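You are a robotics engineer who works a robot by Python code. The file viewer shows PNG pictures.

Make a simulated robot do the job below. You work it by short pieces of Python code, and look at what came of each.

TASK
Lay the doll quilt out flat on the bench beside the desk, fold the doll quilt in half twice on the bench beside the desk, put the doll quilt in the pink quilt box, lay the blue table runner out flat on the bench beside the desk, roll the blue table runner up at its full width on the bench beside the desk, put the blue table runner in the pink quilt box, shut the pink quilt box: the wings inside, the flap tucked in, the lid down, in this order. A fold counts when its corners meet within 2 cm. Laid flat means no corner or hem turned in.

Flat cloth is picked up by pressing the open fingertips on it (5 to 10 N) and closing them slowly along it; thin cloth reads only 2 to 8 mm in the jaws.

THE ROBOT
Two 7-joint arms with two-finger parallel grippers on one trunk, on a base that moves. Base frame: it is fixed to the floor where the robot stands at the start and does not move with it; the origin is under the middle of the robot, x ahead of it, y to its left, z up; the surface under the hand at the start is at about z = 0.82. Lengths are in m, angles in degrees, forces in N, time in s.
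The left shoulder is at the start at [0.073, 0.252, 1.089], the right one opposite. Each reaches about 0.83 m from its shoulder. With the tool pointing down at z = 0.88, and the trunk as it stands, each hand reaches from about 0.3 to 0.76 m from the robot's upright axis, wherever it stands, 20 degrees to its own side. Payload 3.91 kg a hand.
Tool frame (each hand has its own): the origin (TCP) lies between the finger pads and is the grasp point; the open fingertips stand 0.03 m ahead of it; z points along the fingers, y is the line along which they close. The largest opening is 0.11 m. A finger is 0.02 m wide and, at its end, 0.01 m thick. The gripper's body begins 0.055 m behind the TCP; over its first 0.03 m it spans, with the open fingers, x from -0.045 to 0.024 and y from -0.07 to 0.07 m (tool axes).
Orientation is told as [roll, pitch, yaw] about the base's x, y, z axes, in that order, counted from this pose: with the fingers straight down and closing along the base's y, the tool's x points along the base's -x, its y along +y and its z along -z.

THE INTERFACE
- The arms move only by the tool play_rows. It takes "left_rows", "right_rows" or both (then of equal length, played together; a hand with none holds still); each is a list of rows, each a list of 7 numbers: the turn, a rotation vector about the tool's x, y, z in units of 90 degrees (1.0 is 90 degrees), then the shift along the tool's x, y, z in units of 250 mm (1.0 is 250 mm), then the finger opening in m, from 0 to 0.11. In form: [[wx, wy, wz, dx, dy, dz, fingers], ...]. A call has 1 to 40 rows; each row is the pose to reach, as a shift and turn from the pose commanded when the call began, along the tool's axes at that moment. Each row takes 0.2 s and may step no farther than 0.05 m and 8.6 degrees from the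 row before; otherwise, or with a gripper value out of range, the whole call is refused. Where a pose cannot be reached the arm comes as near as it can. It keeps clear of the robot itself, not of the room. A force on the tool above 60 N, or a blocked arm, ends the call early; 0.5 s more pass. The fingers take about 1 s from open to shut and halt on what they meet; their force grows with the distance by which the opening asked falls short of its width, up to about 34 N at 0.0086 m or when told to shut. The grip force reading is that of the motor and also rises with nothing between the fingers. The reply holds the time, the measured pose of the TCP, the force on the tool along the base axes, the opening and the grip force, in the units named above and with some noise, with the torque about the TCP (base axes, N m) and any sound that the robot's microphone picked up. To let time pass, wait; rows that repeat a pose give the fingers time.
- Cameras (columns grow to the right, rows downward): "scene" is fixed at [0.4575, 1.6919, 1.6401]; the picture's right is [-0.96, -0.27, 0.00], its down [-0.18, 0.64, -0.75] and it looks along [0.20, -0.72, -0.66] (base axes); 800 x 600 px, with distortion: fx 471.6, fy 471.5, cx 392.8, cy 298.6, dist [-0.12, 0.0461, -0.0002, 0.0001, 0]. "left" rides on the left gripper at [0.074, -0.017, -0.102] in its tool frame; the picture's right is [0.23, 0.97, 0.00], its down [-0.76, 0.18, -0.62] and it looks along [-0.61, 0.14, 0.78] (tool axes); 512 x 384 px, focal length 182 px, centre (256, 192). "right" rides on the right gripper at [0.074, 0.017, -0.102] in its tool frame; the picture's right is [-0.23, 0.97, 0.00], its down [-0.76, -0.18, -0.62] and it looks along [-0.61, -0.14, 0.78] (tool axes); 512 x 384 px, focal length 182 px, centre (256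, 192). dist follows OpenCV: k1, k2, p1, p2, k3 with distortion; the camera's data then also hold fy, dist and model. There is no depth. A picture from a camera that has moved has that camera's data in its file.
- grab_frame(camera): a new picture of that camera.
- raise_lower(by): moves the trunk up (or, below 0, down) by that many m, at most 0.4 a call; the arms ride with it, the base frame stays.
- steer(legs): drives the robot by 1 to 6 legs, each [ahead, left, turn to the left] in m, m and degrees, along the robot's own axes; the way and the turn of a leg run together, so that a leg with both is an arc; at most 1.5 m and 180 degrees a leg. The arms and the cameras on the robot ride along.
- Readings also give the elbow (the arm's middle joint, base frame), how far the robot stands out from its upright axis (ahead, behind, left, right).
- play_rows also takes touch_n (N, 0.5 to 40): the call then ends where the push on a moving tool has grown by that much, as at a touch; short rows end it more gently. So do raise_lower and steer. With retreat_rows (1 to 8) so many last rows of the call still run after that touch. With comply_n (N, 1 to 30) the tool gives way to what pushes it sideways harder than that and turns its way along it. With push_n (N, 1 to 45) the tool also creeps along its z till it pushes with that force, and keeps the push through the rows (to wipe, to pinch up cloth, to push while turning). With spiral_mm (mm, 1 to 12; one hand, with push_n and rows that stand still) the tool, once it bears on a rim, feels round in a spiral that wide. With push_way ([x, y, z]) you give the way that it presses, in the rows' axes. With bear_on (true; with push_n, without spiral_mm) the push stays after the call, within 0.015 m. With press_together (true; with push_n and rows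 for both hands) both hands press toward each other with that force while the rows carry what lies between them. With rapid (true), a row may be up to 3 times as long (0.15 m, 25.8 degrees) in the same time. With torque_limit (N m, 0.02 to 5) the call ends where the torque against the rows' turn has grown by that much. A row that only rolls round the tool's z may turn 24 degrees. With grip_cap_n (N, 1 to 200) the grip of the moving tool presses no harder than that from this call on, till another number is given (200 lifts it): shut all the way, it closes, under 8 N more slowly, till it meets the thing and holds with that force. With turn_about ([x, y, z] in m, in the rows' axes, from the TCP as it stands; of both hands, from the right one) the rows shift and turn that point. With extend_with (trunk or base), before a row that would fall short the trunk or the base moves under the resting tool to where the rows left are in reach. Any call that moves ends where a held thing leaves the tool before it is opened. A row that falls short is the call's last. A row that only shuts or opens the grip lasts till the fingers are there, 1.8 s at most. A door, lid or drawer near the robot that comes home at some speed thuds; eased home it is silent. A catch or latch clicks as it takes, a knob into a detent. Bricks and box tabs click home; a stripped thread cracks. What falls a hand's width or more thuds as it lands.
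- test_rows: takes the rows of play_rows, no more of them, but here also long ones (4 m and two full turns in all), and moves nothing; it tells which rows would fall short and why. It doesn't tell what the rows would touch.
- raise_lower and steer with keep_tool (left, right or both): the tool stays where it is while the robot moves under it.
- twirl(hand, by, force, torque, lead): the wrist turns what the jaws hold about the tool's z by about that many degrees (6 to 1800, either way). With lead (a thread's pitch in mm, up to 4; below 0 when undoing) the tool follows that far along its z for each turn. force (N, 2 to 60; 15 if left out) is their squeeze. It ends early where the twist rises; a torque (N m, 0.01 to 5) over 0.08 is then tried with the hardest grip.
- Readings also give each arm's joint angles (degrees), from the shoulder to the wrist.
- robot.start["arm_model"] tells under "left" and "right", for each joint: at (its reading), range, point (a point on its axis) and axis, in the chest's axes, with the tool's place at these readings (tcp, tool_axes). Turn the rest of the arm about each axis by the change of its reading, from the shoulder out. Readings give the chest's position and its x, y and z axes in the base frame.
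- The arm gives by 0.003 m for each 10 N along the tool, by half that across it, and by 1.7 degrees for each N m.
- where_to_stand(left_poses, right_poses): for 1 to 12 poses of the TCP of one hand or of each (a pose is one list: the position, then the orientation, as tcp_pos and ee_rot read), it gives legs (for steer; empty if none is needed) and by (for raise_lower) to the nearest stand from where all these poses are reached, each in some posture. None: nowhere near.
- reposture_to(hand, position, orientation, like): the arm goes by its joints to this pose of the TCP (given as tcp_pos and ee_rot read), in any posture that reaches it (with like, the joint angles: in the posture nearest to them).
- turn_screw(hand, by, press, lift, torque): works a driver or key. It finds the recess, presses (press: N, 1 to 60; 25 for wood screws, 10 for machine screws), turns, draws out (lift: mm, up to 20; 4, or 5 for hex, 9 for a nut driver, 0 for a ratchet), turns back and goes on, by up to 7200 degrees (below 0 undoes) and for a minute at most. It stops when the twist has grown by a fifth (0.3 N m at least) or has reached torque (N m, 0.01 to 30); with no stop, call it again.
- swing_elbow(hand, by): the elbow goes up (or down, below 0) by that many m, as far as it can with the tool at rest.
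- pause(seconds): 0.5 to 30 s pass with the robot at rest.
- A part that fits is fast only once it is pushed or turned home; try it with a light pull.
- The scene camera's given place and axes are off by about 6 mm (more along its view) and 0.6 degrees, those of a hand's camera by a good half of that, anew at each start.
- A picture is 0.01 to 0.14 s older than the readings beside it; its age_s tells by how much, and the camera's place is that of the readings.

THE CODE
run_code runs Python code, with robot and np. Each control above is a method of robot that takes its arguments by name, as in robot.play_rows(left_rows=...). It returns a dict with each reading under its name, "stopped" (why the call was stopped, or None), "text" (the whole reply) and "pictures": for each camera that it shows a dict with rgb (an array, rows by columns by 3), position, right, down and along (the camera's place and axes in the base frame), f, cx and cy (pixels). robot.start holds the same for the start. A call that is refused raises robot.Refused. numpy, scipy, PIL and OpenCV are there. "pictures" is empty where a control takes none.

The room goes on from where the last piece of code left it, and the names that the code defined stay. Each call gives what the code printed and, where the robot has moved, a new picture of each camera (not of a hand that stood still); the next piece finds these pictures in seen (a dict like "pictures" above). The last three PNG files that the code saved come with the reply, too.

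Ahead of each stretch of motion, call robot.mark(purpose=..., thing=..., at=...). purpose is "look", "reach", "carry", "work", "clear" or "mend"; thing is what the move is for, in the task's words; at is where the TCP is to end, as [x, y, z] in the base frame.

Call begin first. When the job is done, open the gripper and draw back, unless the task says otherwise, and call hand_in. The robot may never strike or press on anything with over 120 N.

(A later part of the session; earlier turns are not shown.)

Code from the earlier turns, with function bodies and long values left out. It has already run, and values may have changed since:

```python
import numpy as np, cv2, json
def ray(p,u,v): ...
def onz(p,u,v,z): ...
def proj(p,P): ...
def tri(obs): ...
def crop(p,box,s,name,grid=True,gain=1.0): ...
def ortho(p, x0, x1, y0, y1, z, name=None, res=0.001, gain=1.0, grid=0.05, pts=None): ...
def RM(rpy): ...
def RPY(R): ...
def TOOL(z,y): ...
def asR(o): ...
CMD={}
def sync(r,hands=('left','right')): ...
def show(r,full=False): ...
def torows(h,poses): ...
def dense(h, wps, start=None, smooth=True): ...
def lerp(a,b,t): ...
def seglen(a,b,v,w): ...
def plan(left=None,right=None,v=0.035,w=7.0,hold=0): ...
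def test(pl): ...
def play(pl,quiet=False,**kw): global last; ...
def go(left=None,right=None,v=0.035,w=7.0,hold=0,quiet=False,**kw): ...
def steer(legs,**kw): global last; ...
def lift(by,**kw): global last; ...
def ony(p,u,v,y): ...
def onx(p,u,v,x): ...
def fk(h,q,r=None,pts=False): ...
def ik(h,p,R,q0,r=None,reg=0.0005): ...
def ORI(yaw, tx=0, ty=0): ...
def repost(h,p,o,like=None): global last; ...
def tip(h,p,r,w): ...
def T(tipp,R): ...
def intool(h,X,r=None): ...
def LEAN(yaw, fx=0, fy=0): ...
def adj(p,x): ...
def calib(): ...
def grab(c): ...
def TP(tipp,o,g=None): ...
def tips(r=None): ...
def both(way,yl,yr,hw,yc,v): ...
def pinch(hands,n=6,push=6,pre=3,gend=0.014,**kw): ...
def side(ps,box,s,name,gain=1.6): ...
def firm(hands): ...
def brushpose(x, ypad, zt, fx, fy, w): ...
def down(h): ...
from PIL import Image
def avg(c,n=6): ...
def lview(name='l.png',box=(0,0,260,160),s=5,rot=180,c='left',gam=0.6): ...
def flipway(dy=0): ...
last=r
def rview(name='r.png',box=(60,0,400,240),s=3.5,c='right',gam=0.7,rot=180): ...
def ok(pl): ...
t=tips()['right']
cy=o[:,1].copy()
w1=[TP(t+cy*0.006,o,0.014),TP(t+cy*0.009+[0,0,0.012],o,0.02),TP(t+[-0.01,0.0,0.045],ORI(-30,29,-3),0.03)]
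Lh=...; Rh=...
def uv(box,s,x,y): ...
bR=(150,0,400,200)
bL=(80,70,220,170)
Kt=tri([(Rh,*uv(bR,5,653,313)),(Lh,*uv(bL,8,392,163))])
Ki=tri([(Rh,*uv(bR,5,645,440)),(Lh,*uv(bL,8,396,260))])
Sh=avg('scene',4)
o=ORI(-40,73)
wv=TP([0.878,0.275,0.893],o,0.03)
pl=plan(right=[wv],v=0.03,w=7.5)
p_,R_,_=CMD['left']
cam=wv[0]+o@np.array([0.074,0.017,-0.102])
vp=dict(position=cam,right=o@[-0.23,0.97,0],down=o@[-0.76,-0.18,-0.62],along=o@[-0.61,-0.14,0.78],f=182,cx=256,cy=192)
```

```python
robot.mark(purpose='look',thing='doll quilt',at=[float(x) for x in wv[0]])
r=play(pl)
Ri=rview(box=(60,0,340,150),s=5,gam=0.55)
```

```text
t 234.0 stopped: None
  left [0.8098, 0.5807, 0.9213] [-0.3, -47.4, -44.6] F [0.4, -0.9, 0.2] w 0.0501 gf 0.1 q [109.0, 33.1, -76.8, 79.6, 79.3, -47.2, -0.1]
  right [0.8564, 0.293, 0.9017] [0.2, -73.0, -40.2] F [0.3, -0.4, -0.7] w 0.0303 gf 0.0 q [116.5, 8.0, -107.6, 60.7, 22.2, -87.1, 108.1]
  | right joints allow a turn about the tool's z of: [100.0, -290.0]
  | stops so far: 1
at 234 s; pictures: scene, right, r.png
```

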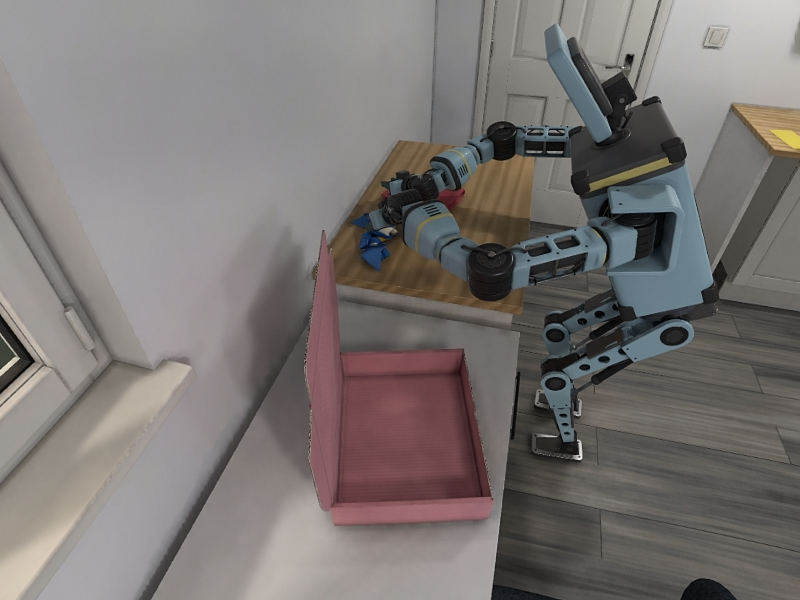

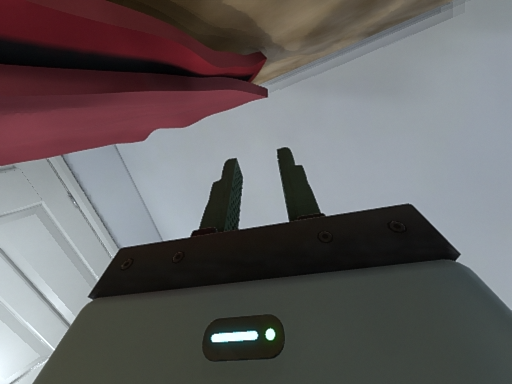

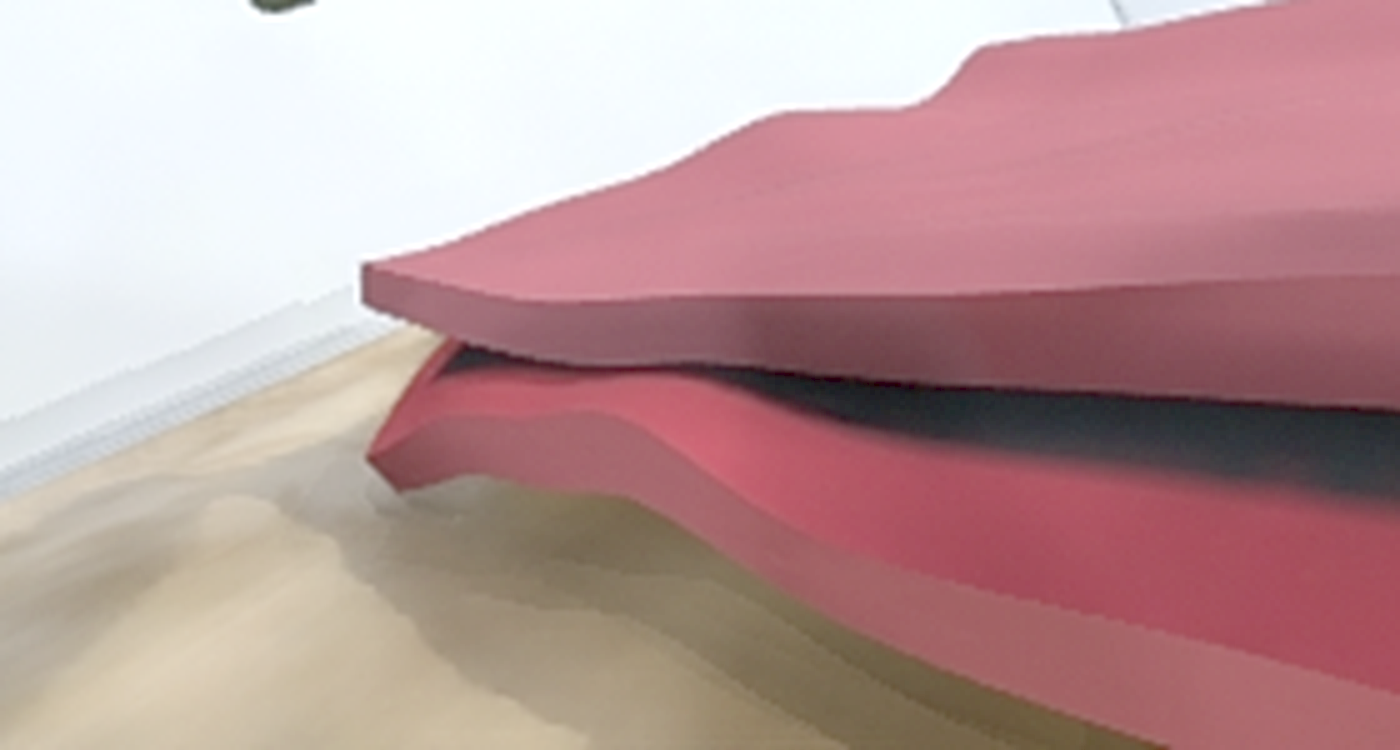

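```python
bI=(60,0,340,150)
print('top',tri([(Rh,*uv(bR,5,653,303)),(Lh,*uv(bL,8,392,158)),(Ri,*uv(bI,5,366,263))]))
print('inner',tri([(Rh,*uv(bR,5,645,440)),(Lh,*uv(bL,8,396,255)),(Ri,*uv(bI,5,367,458))]))
a=np.array(Image.fromarray(Rh['rgb']).crop(bR).resize((1250,1000),Image.LANCZOS).rotate(180)).copy()
a=(np.clip((a/255.)**0.6*1.25,0,1)*255).astype(np.uint8)
for q in[(440,415),(520,415),(610,415),(700,465),(830,540),(1000,590),(1200,640),(1390,690)]:
    u,v=uv(bI,5,*q);print(q,[np.round(onz(Ri,u,v,z)[:2],3) for z in(0.830,0.834,0.838,0.842)])
    for z,c in zip((0.830,0.834,0.838,0.842),((255,255,0),(0,255,0),(0,255,255),(0,0,255))):
        pu,pv=proj(Rh,onz(Ri,u,v,z)[None])[0]
        cv2.circle(a,(int((bR[2]-pu-.5)*5),int((bR[3]-pv-.5)*5)),4,c,-1)
Image.fromarray(a).save('o.png')
for q in[(400,492),(470,477),(630,497),(830,615),(1140,748)]:
    print('bench under',q,np.round(onz(Ri,*uv(bI,5,*q),0.8204),3))
```

```text
top (array([0.8939, 0.2833, 0.8482]), [0.0019, 0.0021, 0.002])
inner (array([0.8805, 0.2991, 0.8296]), [0.0022, 0.0023, 0.0021])
(440, 415) [array([0.875, 0.293]), array([0.862, 0.304]), array([0.85 , 0.315]), array([0.838, 0.326])]
(520, 415) [array([0.862, 0.292]), array([0.852, 0.303]), array([0.841, 0.315]), array([0.83 , 0.326])]
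(610, 415) [array([0.85 , 0.291]), array([0.841, 0.303]), array([0.831, 0.314]), array([0.822, 0.325])]
(700, 465) [array([0.833, 0.301]), array([0.826, 0.312]), array([0.819, 0.322]), array([0.812, 0.332])]
(830, 540) [array([0.817, 0.312]), array([0.812, 0.32 ]), array([0.807, 0.329]), array([0.802, 0.338])]
(1000, 590) [array([0.805, 0.315]), array([0.802, 0.323]), array([0.798, 0.332]), array([0.794, 0.34 ])]
(1200, 640) [array([0.795, 0.317]), array([0.793, 0.325]), array([0.791, 0.333]), array([0.788, 0.342])]
(1390, 690) [array([0.788, 0.319]), array([0.787, 0.327]), array([0.785, 0.335]), array([0.784, 0.343])]
bench under (400, 492) [0.888 0.291 0.82 ]
bench under (470, 477) [0.88  0.285 0.82 ]
bench under (630, 497) [0.854 0.286 0.82 ]
bench under (830, 615) [0.825 0.302 0.82 ]
bench under (1140, 748) [0.803 0.309 0.82 ]
at 234 s; pictures: o.png
```

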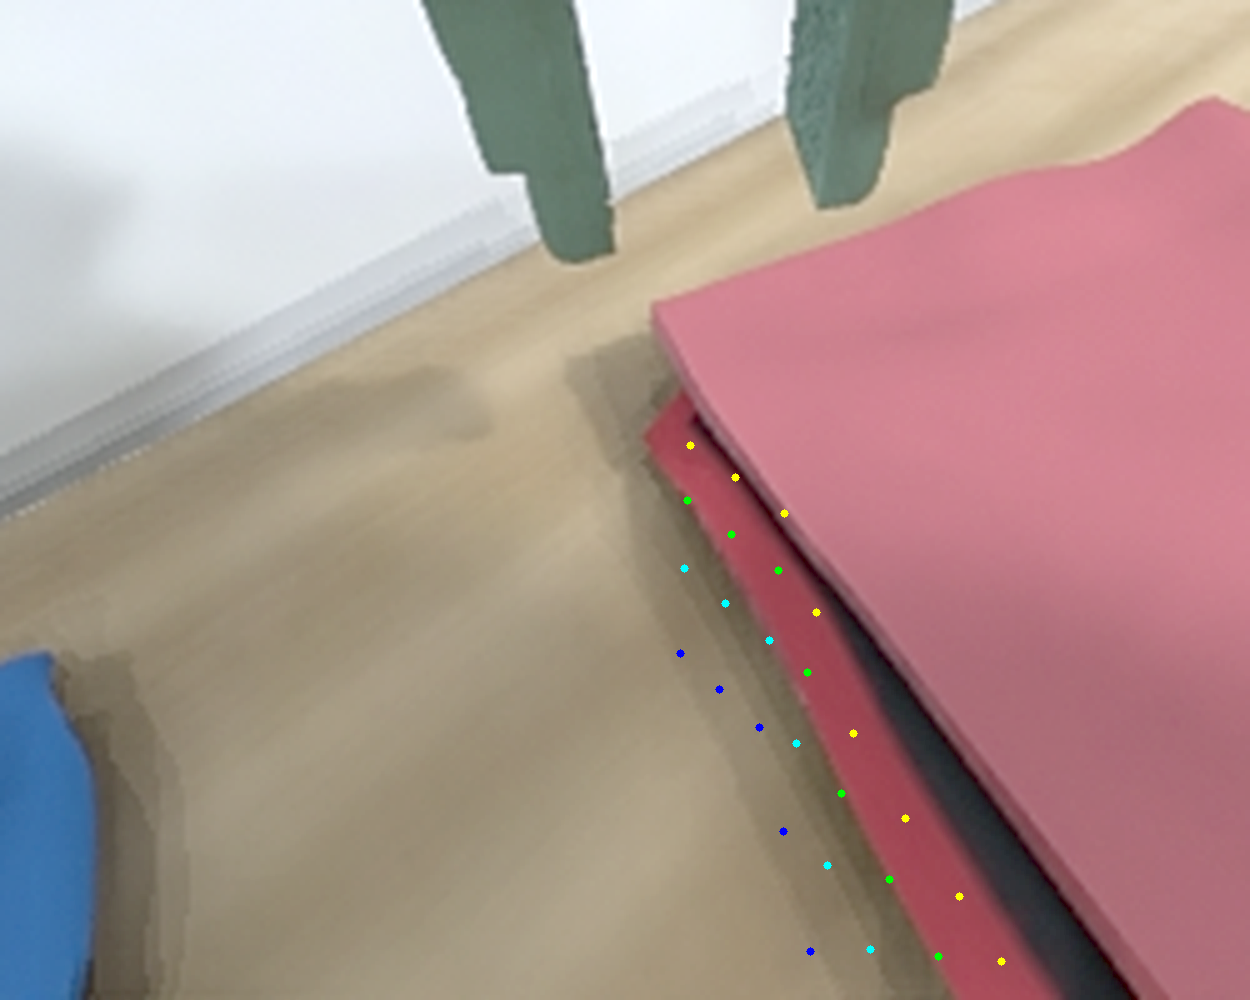

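```python
hd=np.array([np.cos(np.radians(-50)),np.sin(np.radians(-50)),0]);og=ORI(40,0,-45)
print(og[:,2],og[:,1])
def lowpad(p,o,w,sgn=1):  # waypoint from the place of the lower pad's edge; sgn=+1 if the +y finger is the lower one
    return TP(np.array(p)-sgn*o[:,1]*w/2,o,w)
LP=np.array([0.853,0.286,0.828])
w1=[TP([0.85,0.305,0.905],lerp(CMD['right'],(CMD['right'][0],og,0.05),0.6)[1],0.045),lowpad(LP-0.062*hd+[0,0,0.012],og,0.05)]
pl=plan(right=w1,v=0.03,w=7.5)
full=plan(right=w1+[lowpad(LP,og,0.05),TP([0.861,0.276,0.85],og,0.0)],v=0.03,w=7.5)
for p_,R_,g_ in pl['right']:
    print(np.round(p_+0.03*R_[:,2],3),np.round(p_+R_@np.array([0.074,0.017,-0.102]),3),np.round(min((p_+R_@np.array([x,y,-0.055]))[2] for x in(-.045,.024) for y in(-.07,.07)),3))
if ok(full):
    robot.mark(purpose='mend',thing='doll quilt',at=[float(x) for x in full['right'][-1][0]])
    r=play(pl)
    Rj=rview(box=(100,20,420,240),s=4);print(tips(),w1[-1][0]+0.03*og[:,2])
```

```text
[ 0.4545 -0.5417 -0.7071] [-0.4545  0.5417 -0.7071]
[0.875 0.279 0.895] [0.765 0.38  0.867] 0.893
[0.872 0.283 0.896] [0.754 0.377 0.874] 0.892
[0.868 0.287 0.897] [0.745 0.374 0.881] 0.891
[0.865 0.291 0.899] [0.736 0.371 0.89 ] 0.891
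[0.861 0.294 0.9  ] [0.728 0.368 0.9  ] 0.892
[0.858 0.298 0.902] [0.721 0.365 0.91 ] 0.893
[0.854 0.302 0.903] [0.715 0.362 0.921] 0.896
[0.85  0.305 0.905] [0.71  0.359 0.932] 0.898
[0.845 0.308 0.895] [0.706 0.357 0.933] 0.891
[0.84  0.311 0.886] [0.703 0.355 0.935] 0.884
[0.835 0.314 0.876] [0.701 0.354 0.936] 0.878
[0.83  0.317 0.867] [0.7   0.353 0.938] 0.873
[0.825 0.32  0.858] [0.7   0.353 0.939] 0.868
every row is in reach
t 237.3 stopped: None
  left [0.8098, 0.5808, 0.9214] [-0.3, -47.4, -44.6] F [-0.2, -0.1, -0.3] w 0.0501 gf 0.0 q [108.8, 33.1, -76.9, 79.5, 79.3, -47.1, -0.2]
  right [0.8104, 0.3362, 0.8782] [-44.8, 0.0, 39.9] F [-0.1, -0.1, -0.6] w 0.0502 gf 0.1 q [123.3, 3.0, -110.7, 57.0, 59.9, -86.9, 19.3]
  | right joints allow a turn about the tool's z of: [200.0, -190.0]
  | stops so far: 1
{'left': array([0.8254, 0.5652, 0.9011]), 'right': array([0.824 , 0.32  , 0.8569])} [0.8245 0.32   0.8577]
at 237 s; pictures: scene, right, r.png
```

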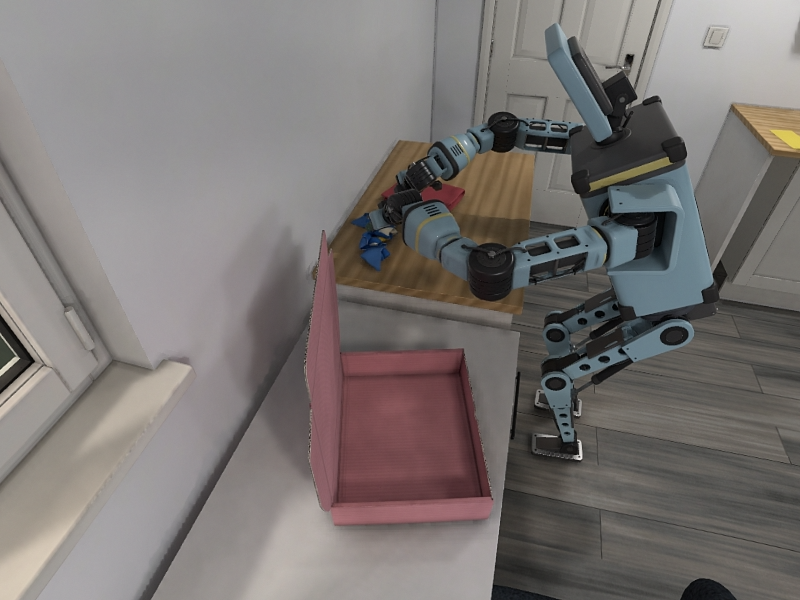

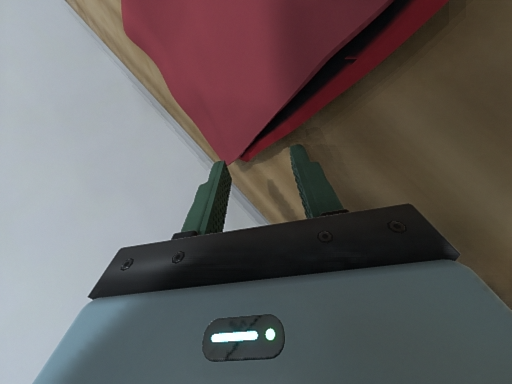

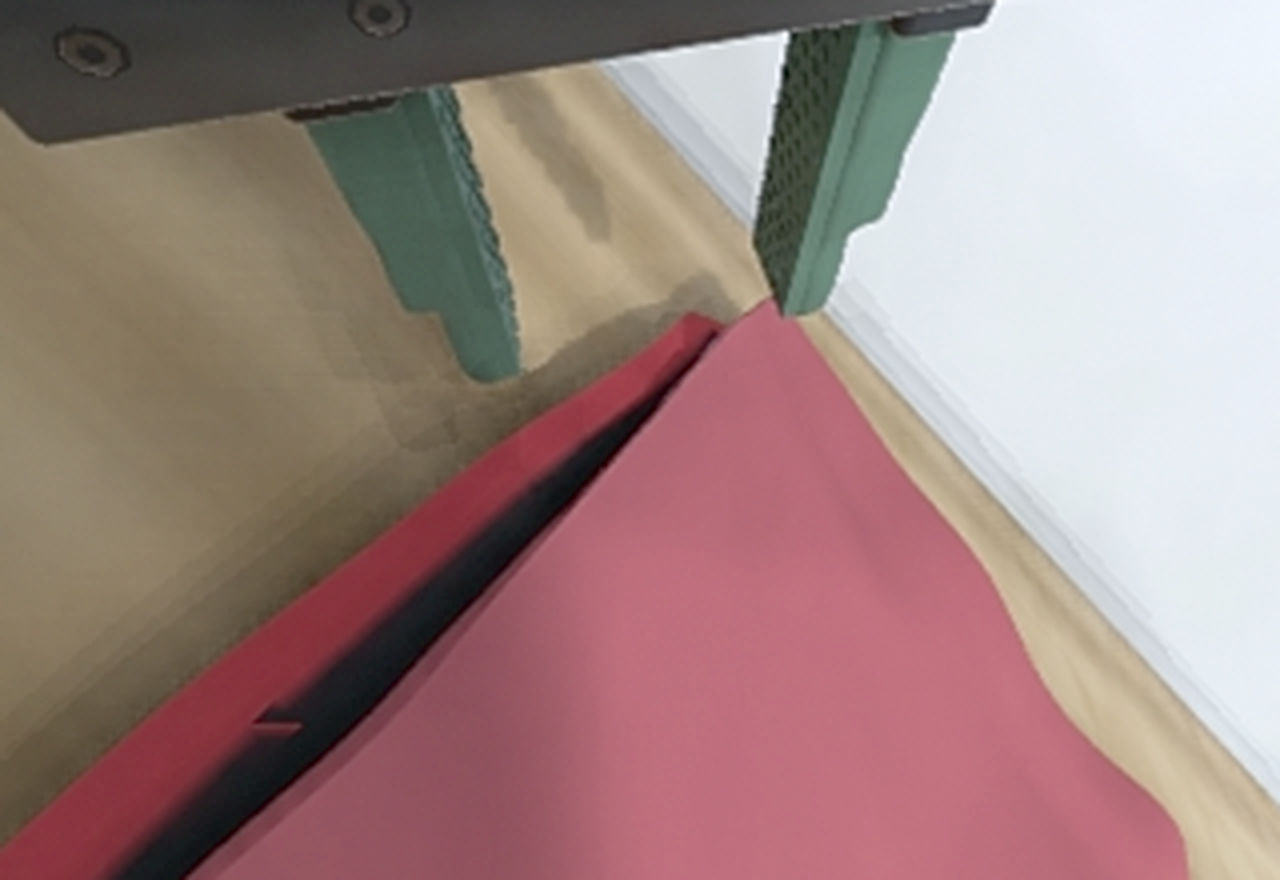

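```python
robot.mark(purpose='mend',thing='doll quilt',at=[float(x) for x in T([0.861,0.276,0.85],og)])
r=go(right=[lowpad(LP-0.058*hd+[0,0,-0.008],og,0.05)],v=0.01,touch_n=2.5)
t=tips()['right'];lp=t+RM(last['right_ee_rot'])[:,1]*0.025;print(t,lp)
z0=lp[2]+0.0012
r=go(right=[lowpad([lp[0],lp[1],z0]+0.004*hd,og,0.05),lowpad([LP[0],LP[1],z0],og,0.05)],v=0.012)
Rk=rview(box=(100,20,420,240),s=4);print(tips());Lk=lview(box=(60,50,220,170),s=7)
```

```text
t 238.7 stopped: stopped in row 3 (right hand): the force on the tool changed by as much as was asked; the commanded pose now lies on the row's line, as far along as the tool got
  left [0.8095, 0.5808, 0.9213] [-0.3, -47.4, -44.6] F [0.1, 0.5, 0.1] w 0.0501 gf 0.0 q [108.8, 33.1, -76.9, 79.5, 79.3, -47.1, -0.2]
  right [0.8127, 0.3339, 0.867] [-44.9, 0.0, 39.8] F [-1.8, 1.0, 1.9] w 0.0502 gf 0.1 q [121.9, 2.8, -110.8, 55.8, 59.0, -86.0, 19.4]
  | right joints allow a turn about the tool's z of: [190.0, -190.0]
  | stops so far: 1
  | stopped in row 3 (right hand): the force on the tool changed by as much as was asked; the commanded pose now lies on the row's line, as far along as the tool got
[0.8263 0.3176 0.8457] [0.815  0.3312 0.8281]
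t 240.3 stopped: None
  left [0.8097, 0.5808, 0.9213] [-0.3, -47.4, -44.6] F [-0.5, -0.3, 0.3] w 0.0501 gf 0.2 q [108.8, 33.1, -76.9, 79.5, 79.3, -47.1, -0.2]
  right [0.8521, 0.2892, 0.8679] [-44.9, 0.0, 39.8] F [0.6, 0.2, 0.0] w 0.0502 gf 0.1 q [120.1, 3.2, -109.9, 44.7, 58.2, -79.8, 10.2]
  | right joints allow a turn about the tool's z of: [170.0, -180.0]
  | stops so far: 1
{'left': array([0.8253, 0.5652, 0.901 ]), 'right': array([0.8657, 0.2729, 0.8466])}
at 240 s; pictures: scene, right, r.png, l.png
```

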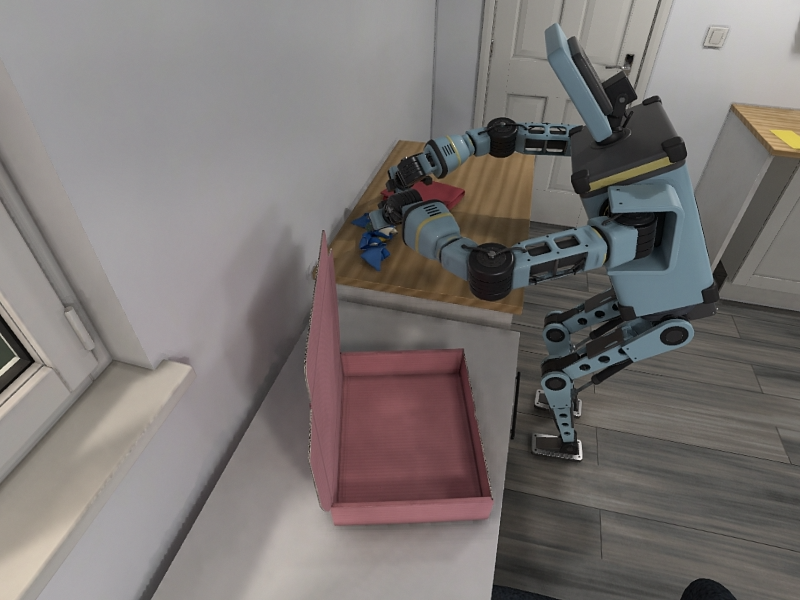

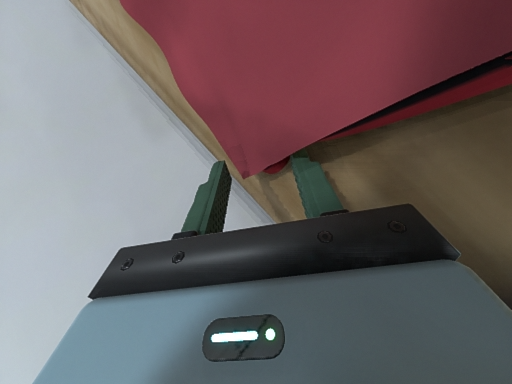

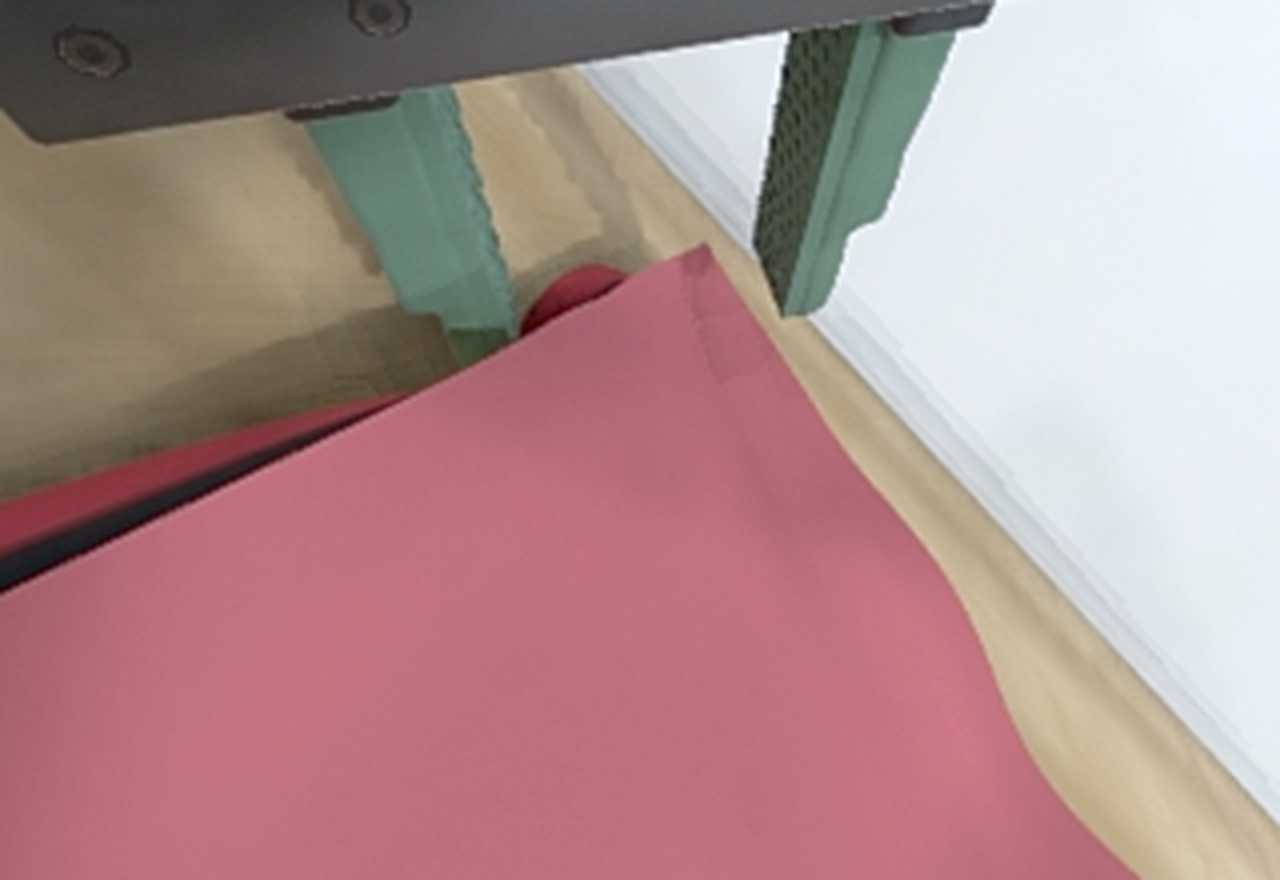

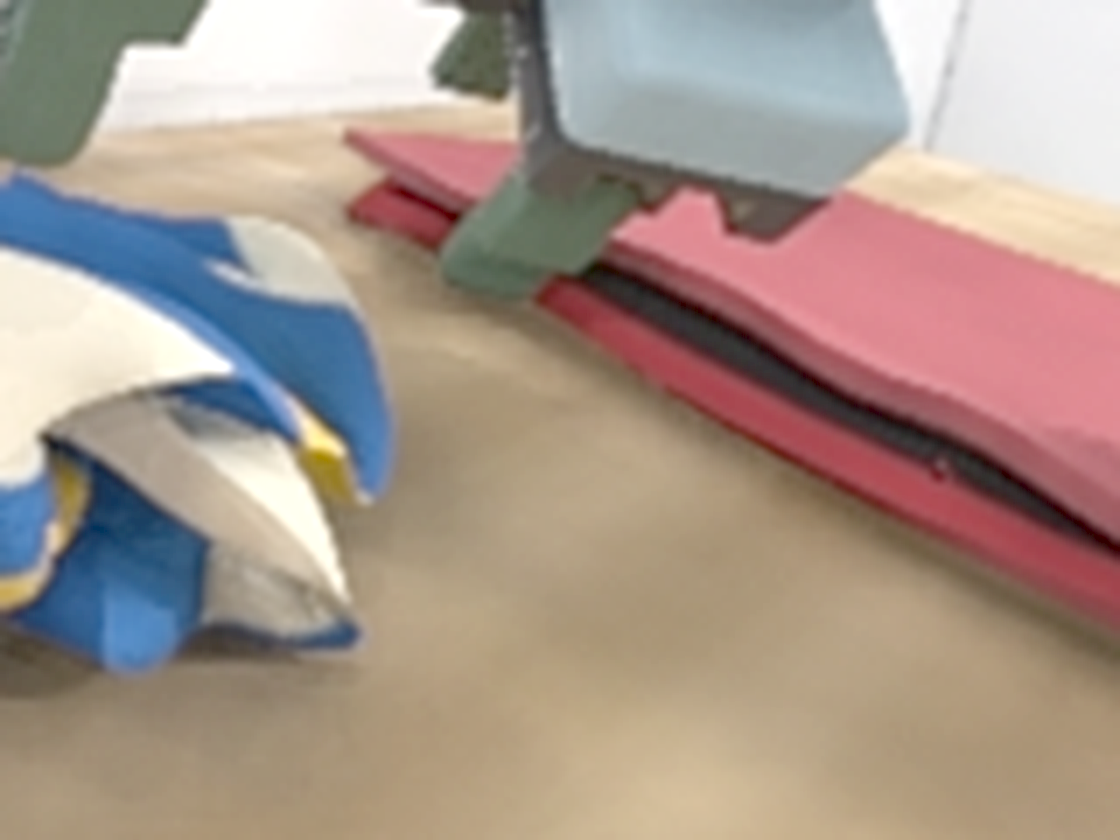

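```python
t=tips()['right'];Ge=np.array([0.8625,0.2765,0.8475])
w1=[TP(t+[0,0,-0.002],og,0.038),TP((t+Ge)/2+[0,0,-0.002],og,0.024),TP(Ge,og,0.012),TP(Ge,og,0.0)]
pl=plan(right=w1,v=0.008,hold=2)
robot.mark(purpose='mend',thing='doll quilt',at=[float(x) for x in T(Ge+[-0.012,-0.02,0.06],og)])
r=play(pl,grip_cap_n=30)
w2=[TP(Ge+[-0.003,-0.004,0.025],ORI(40,0,-42),0),TP(Ge+[-0.014,-0.03,0.065],ORI(35,6,-34),0)]
pl=plan(right=w2,v=0.015)
if ok(pl): r=play(pl,grip_cap_n=30)
Rl=rview(box=(100,0,420,240),s=4);print(tips());Ll=lview(box=(60,50,220,190),s=7)
```

```text
t 242.1 stopped: None
  left [0.8097, 0.5807, 0.9213] [-0.3, -47.4, -44.6] F [0.6, 0.0, -0.7] w 0.0501 gf 0.0 q [108.8, 33.1, -76.9, 79.5, 79.3, -47.1, -0.2]
  right [0.8489, 0.2918, 0.8675] [-45.0, -0.1, 40.0] F [0.6, -0.7, 0.7] w 0.0024 gf 34.2 q [120.2, 3.2, -109.7, 45.6, 58.0, -80.4, 10.9]
  | right joints allow a turn about the tool's z of: [170.0, -180.0]
  | stops so far: 1
every row is in reach
t 243.8 stopped: None
  left [0.8097, 0.5808, 0.9212] [-0.3, -47.4, -44.6] F [-0.6, 0.6, -1.1] w 0.0501 gf 0.0 q [108.9, 33.1, -76.9, 79.5, 79.3, -47.1, -0.1]
  right [0.8357, 0.2584, 0.9377] [-34.1, -6.1, 35.0] F [-0.1, 0.5, -0.3] w 0.0024 gf 34.0 q [127.6, 14.5, -102.9, 56.7, 67.0, -83.7, 11.5]
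  | right joints allow a turn about the tool's z of: [170.0, -180.0]
  | stops so far: 1
{'left': array([0.8253, 0.5652, 0.9009]), 'right': array([0.8475, 0.2461, 0.913 ])}
at 244 s; pictures: scene, right, r.png, l.png
```

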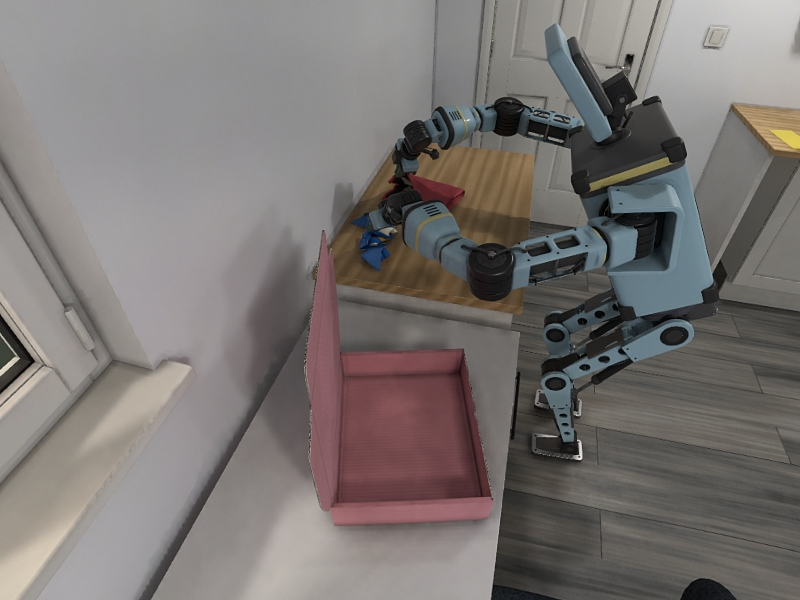

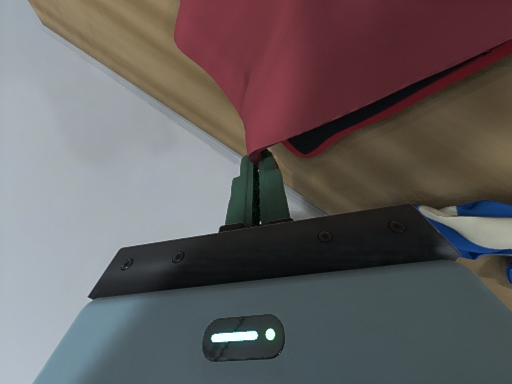

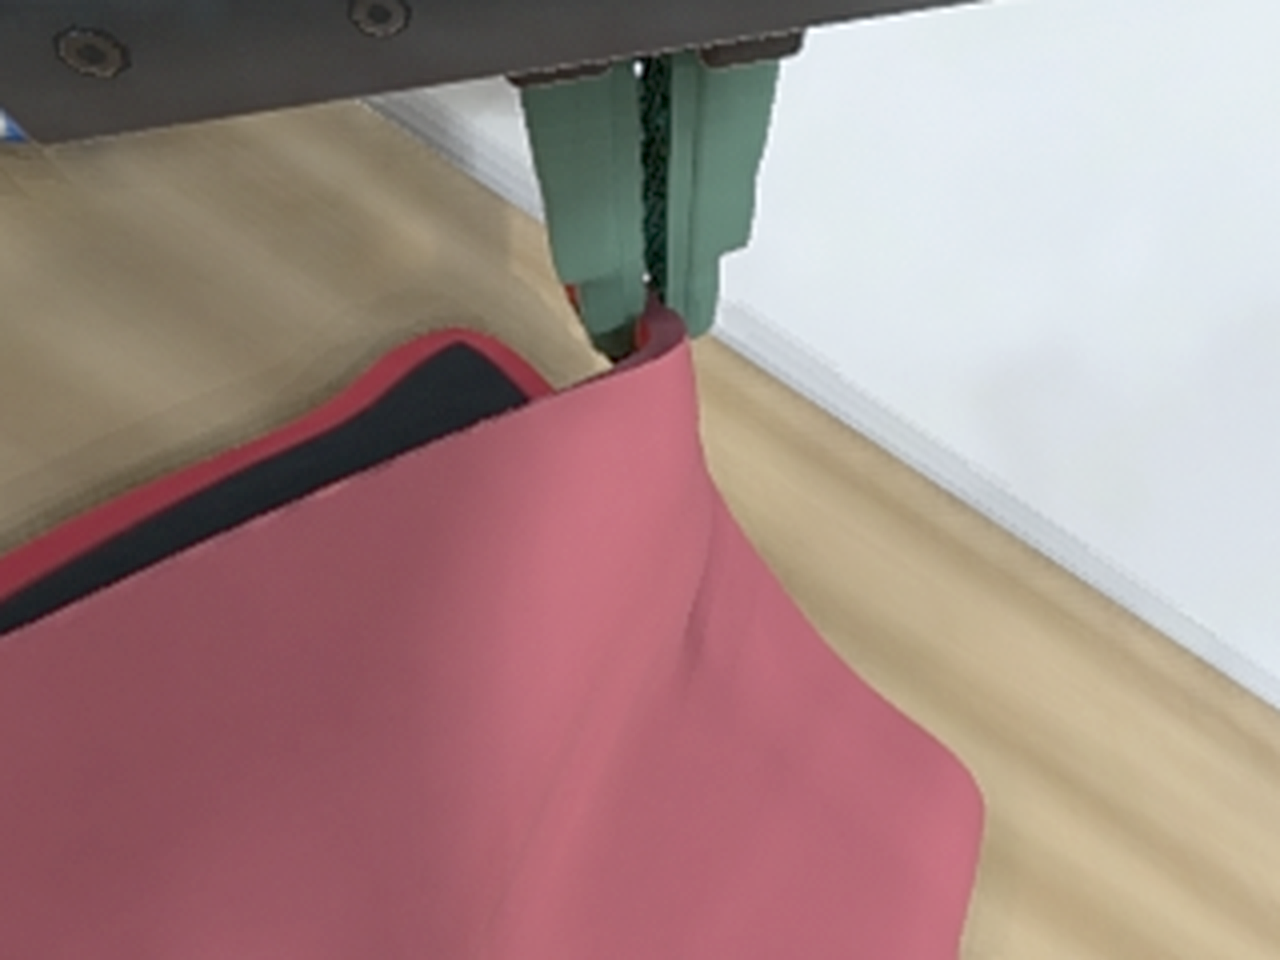

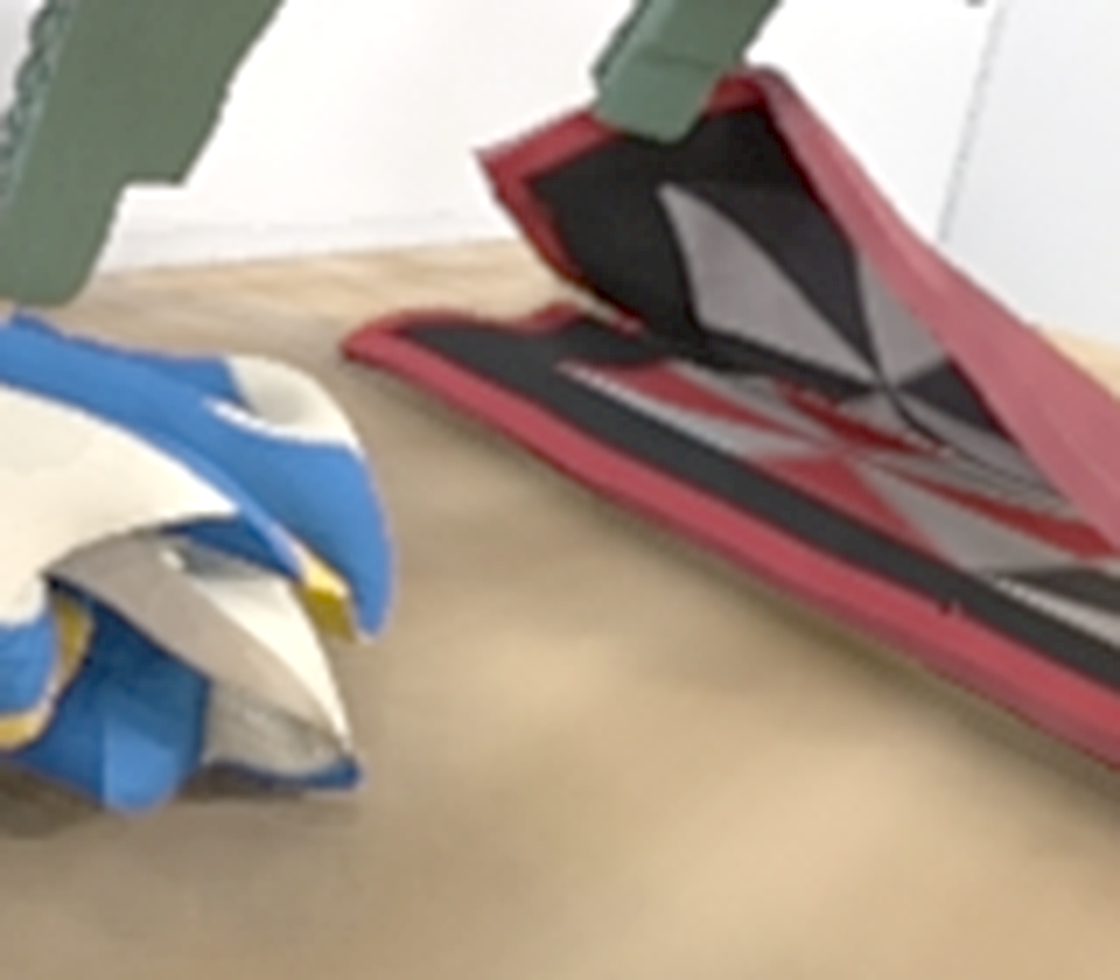

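```python
w2=[TP([0.80,0.20,0.925],ORI(0,8,-6),0),TP([0.742,0.168,0.905],ORI(-40,5,28),0)]
pl=plan(right=w2,v=0.025,w=7.5)
if ok(pl):
    robot.mark(purpose='mend',thing='doll quilt',at=[float(x) for x in w2[-1][0]])
    r=play(pl,grip_cap_n=30)
    if not r['stopped']:
        r=steer([[0,-0.20,0]],keep_tool='right')
Lm=lview(box=(0,0,340,200),s=4);Rm=rview(box=(100,0,450,240),s=3);print(tips())
```

```text
every row is in reach
t 246.9 stopped: None
  left [0.8097, 0.5808, 0.9212] [-0.3, -47.4, -44.6] F [0.2, -0.1, -0.5] w 0.0501 gf 0.0 q [108.8, 33.1, -76.9, 79.5, 79.3, -47.0, -0.2]
  right [0.7307, 0.1582, 0.931] [28.1, -5.0, -40.0] F [1.0, -0.2, 0.0] w 0.0024 gf 34.2 q [115.6, 56.2, -80.7, 90.6, 90.6, -66.8, 72.2]
  | right joints allow a turn about the tool's z of: [100.0, -240.0]
  | stops so far: 1
t 251.4 stopped: None
  left [0.8088, 0.3787, 0.9204] [-0.3, -47.4, -44.6] F [0.1, -0.2, 0.6] w 0.0501 gf 0.1 q [108.9, 33.1, -76.9, 79.5, 79.3, -47.2, -0.1]
  right [0.7314, 0.1571, 0.9305] [27.9, -5.1, -39.9] F [0.0, -0.4, -0.2] w 0.0024 gf 34.1 q [117.8, 33.4, -83.6, 92.1, 78.7, -67.9, 98.5]
  | stops so far: 1
[0.1115, 0.2653, -0.2] [0.745, 0.307, 0.484, 0.481]
{'left': array([0.8244, 0.3631, 0.9001]), 'right': array([0.7422, 0.1664, 0.9041])}
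at 252 s; pictures: scene, right, left, l.png, r.png
```

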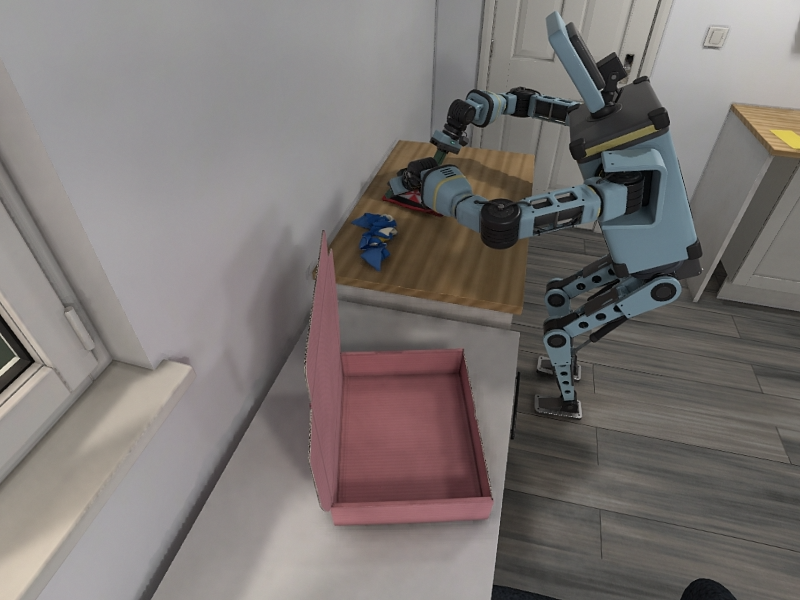

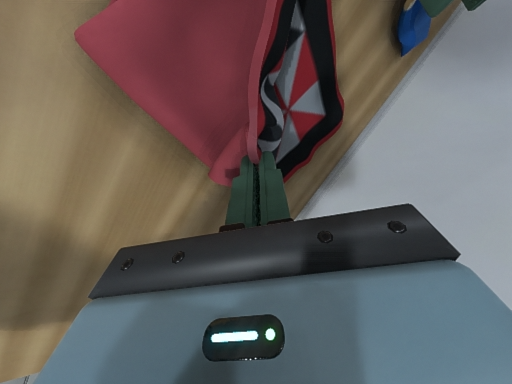

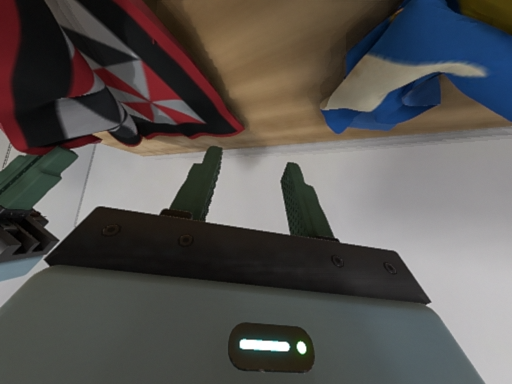

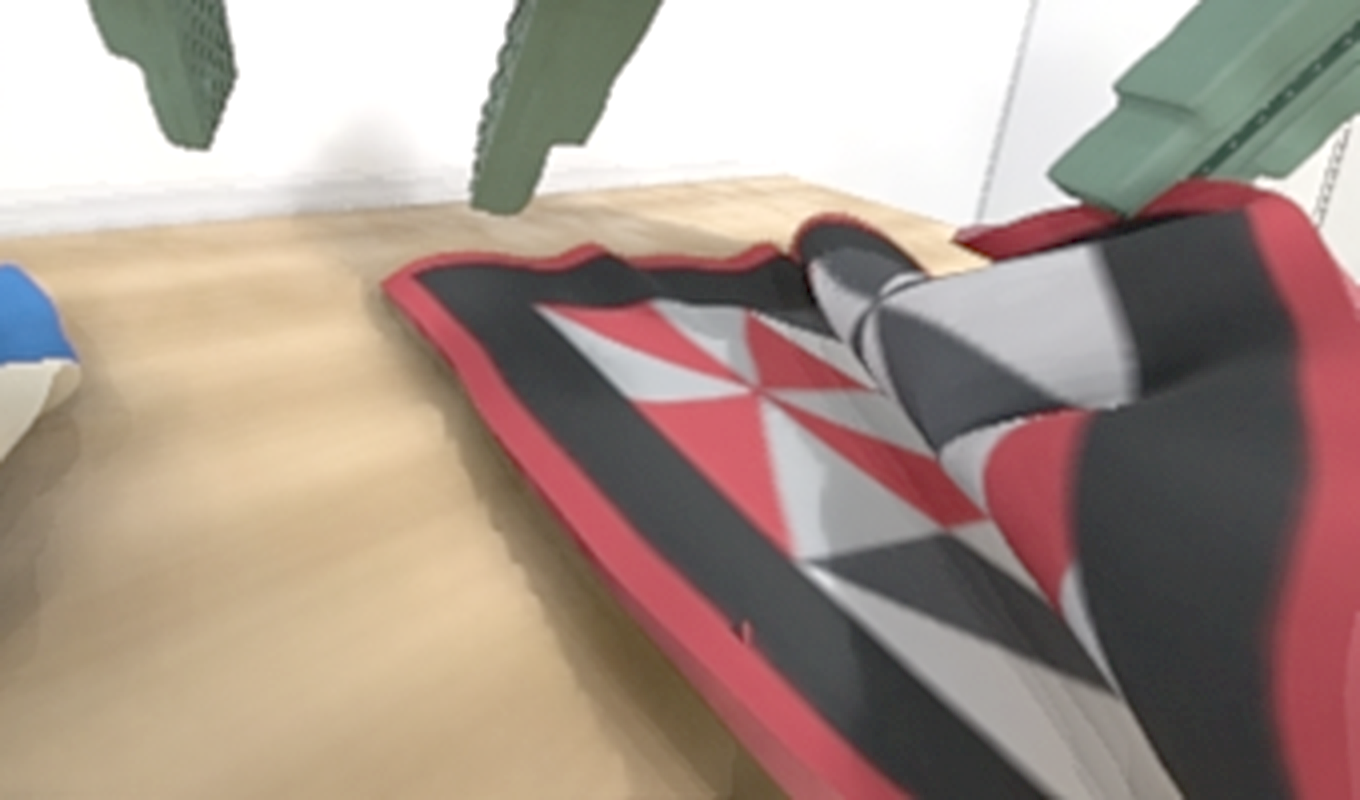

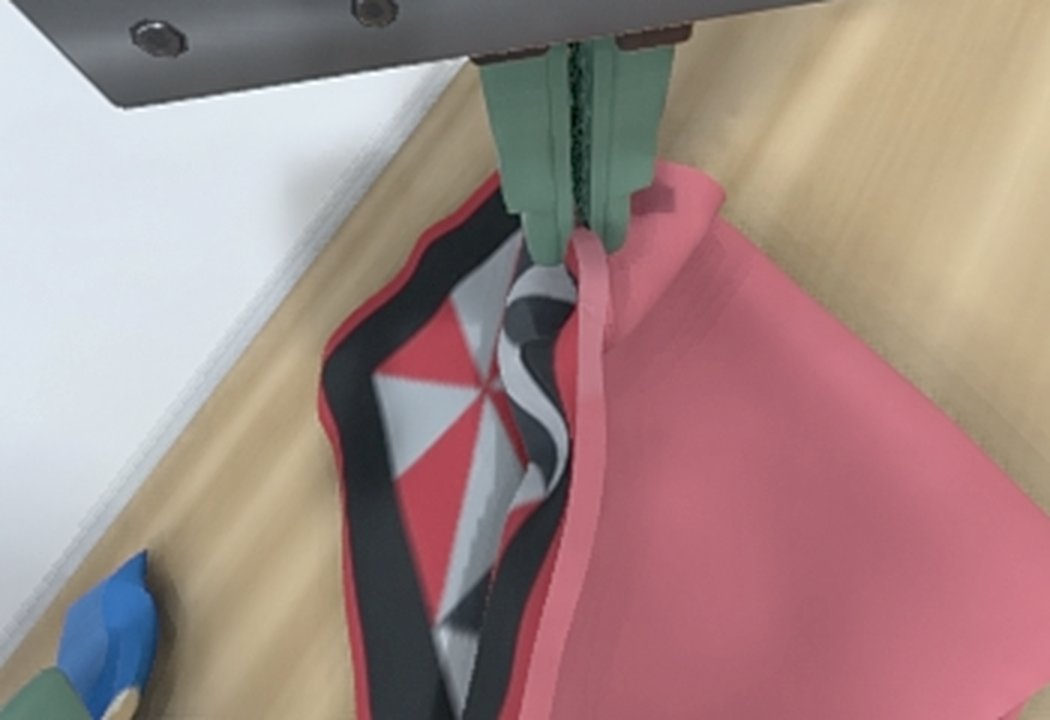

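```python
bL=(0,0,340,200);bR=(100,0,450,240)
blk=tri([(Lm,*uv(bL,4,537,306)),(Rm,*uv(bR,3,373,376))]);pin=tri([(Lm,*uv(bL,4,755,391)),(Rm,*uv(bR,3,487,388))]);b2=tri([(Lm,*uv(bL,4,800,559)),(Rm,*uv(bR,3,437,629))]);b3=tri([(Lm,*uv(bL,4,636,401)),(Rm,*uv(bR,3,395,480))])
print('blk',blk,'\npin',pin,'\nb2',b2,'\nb3',b3,'\ncorner',onz(Lm,*uv(bL,4,382,285),0.829))
ortho(Lm,0.68,0.93,0.1,0.4,0.84,'o.png',res=0.0003,gain=1.6,grid=0.025)
PT=np.array([0.838,0.257,0.846])
op=ORI(-17,24)
w1=[TP(PT+[-0.01,0.025,0.035],op,0.044),TP(PT,op,0.044)]
ok(plan(left=w1+[TP(PT-[0,0,0.016],op,0.044)]))
```

```text
blk (array([0.842 , 0.2585, 0.8412]), [0.0016, 0.0016]) 
pin (array([0.7872, 0.2301, 0.8389]), [0.0015, 0.0015]) 
b2 (array([0.7522, 0.292 , 0.8391]), [0.0015, 0.0015]) 
b3 (array([0.7977, 0.2755, 0.841 ]), [0.0025, 0.0025]) 
corner [0.8861 0.2835 0.829 ]
every row is in reach
at 252 s; pictures: scene, o.png
```

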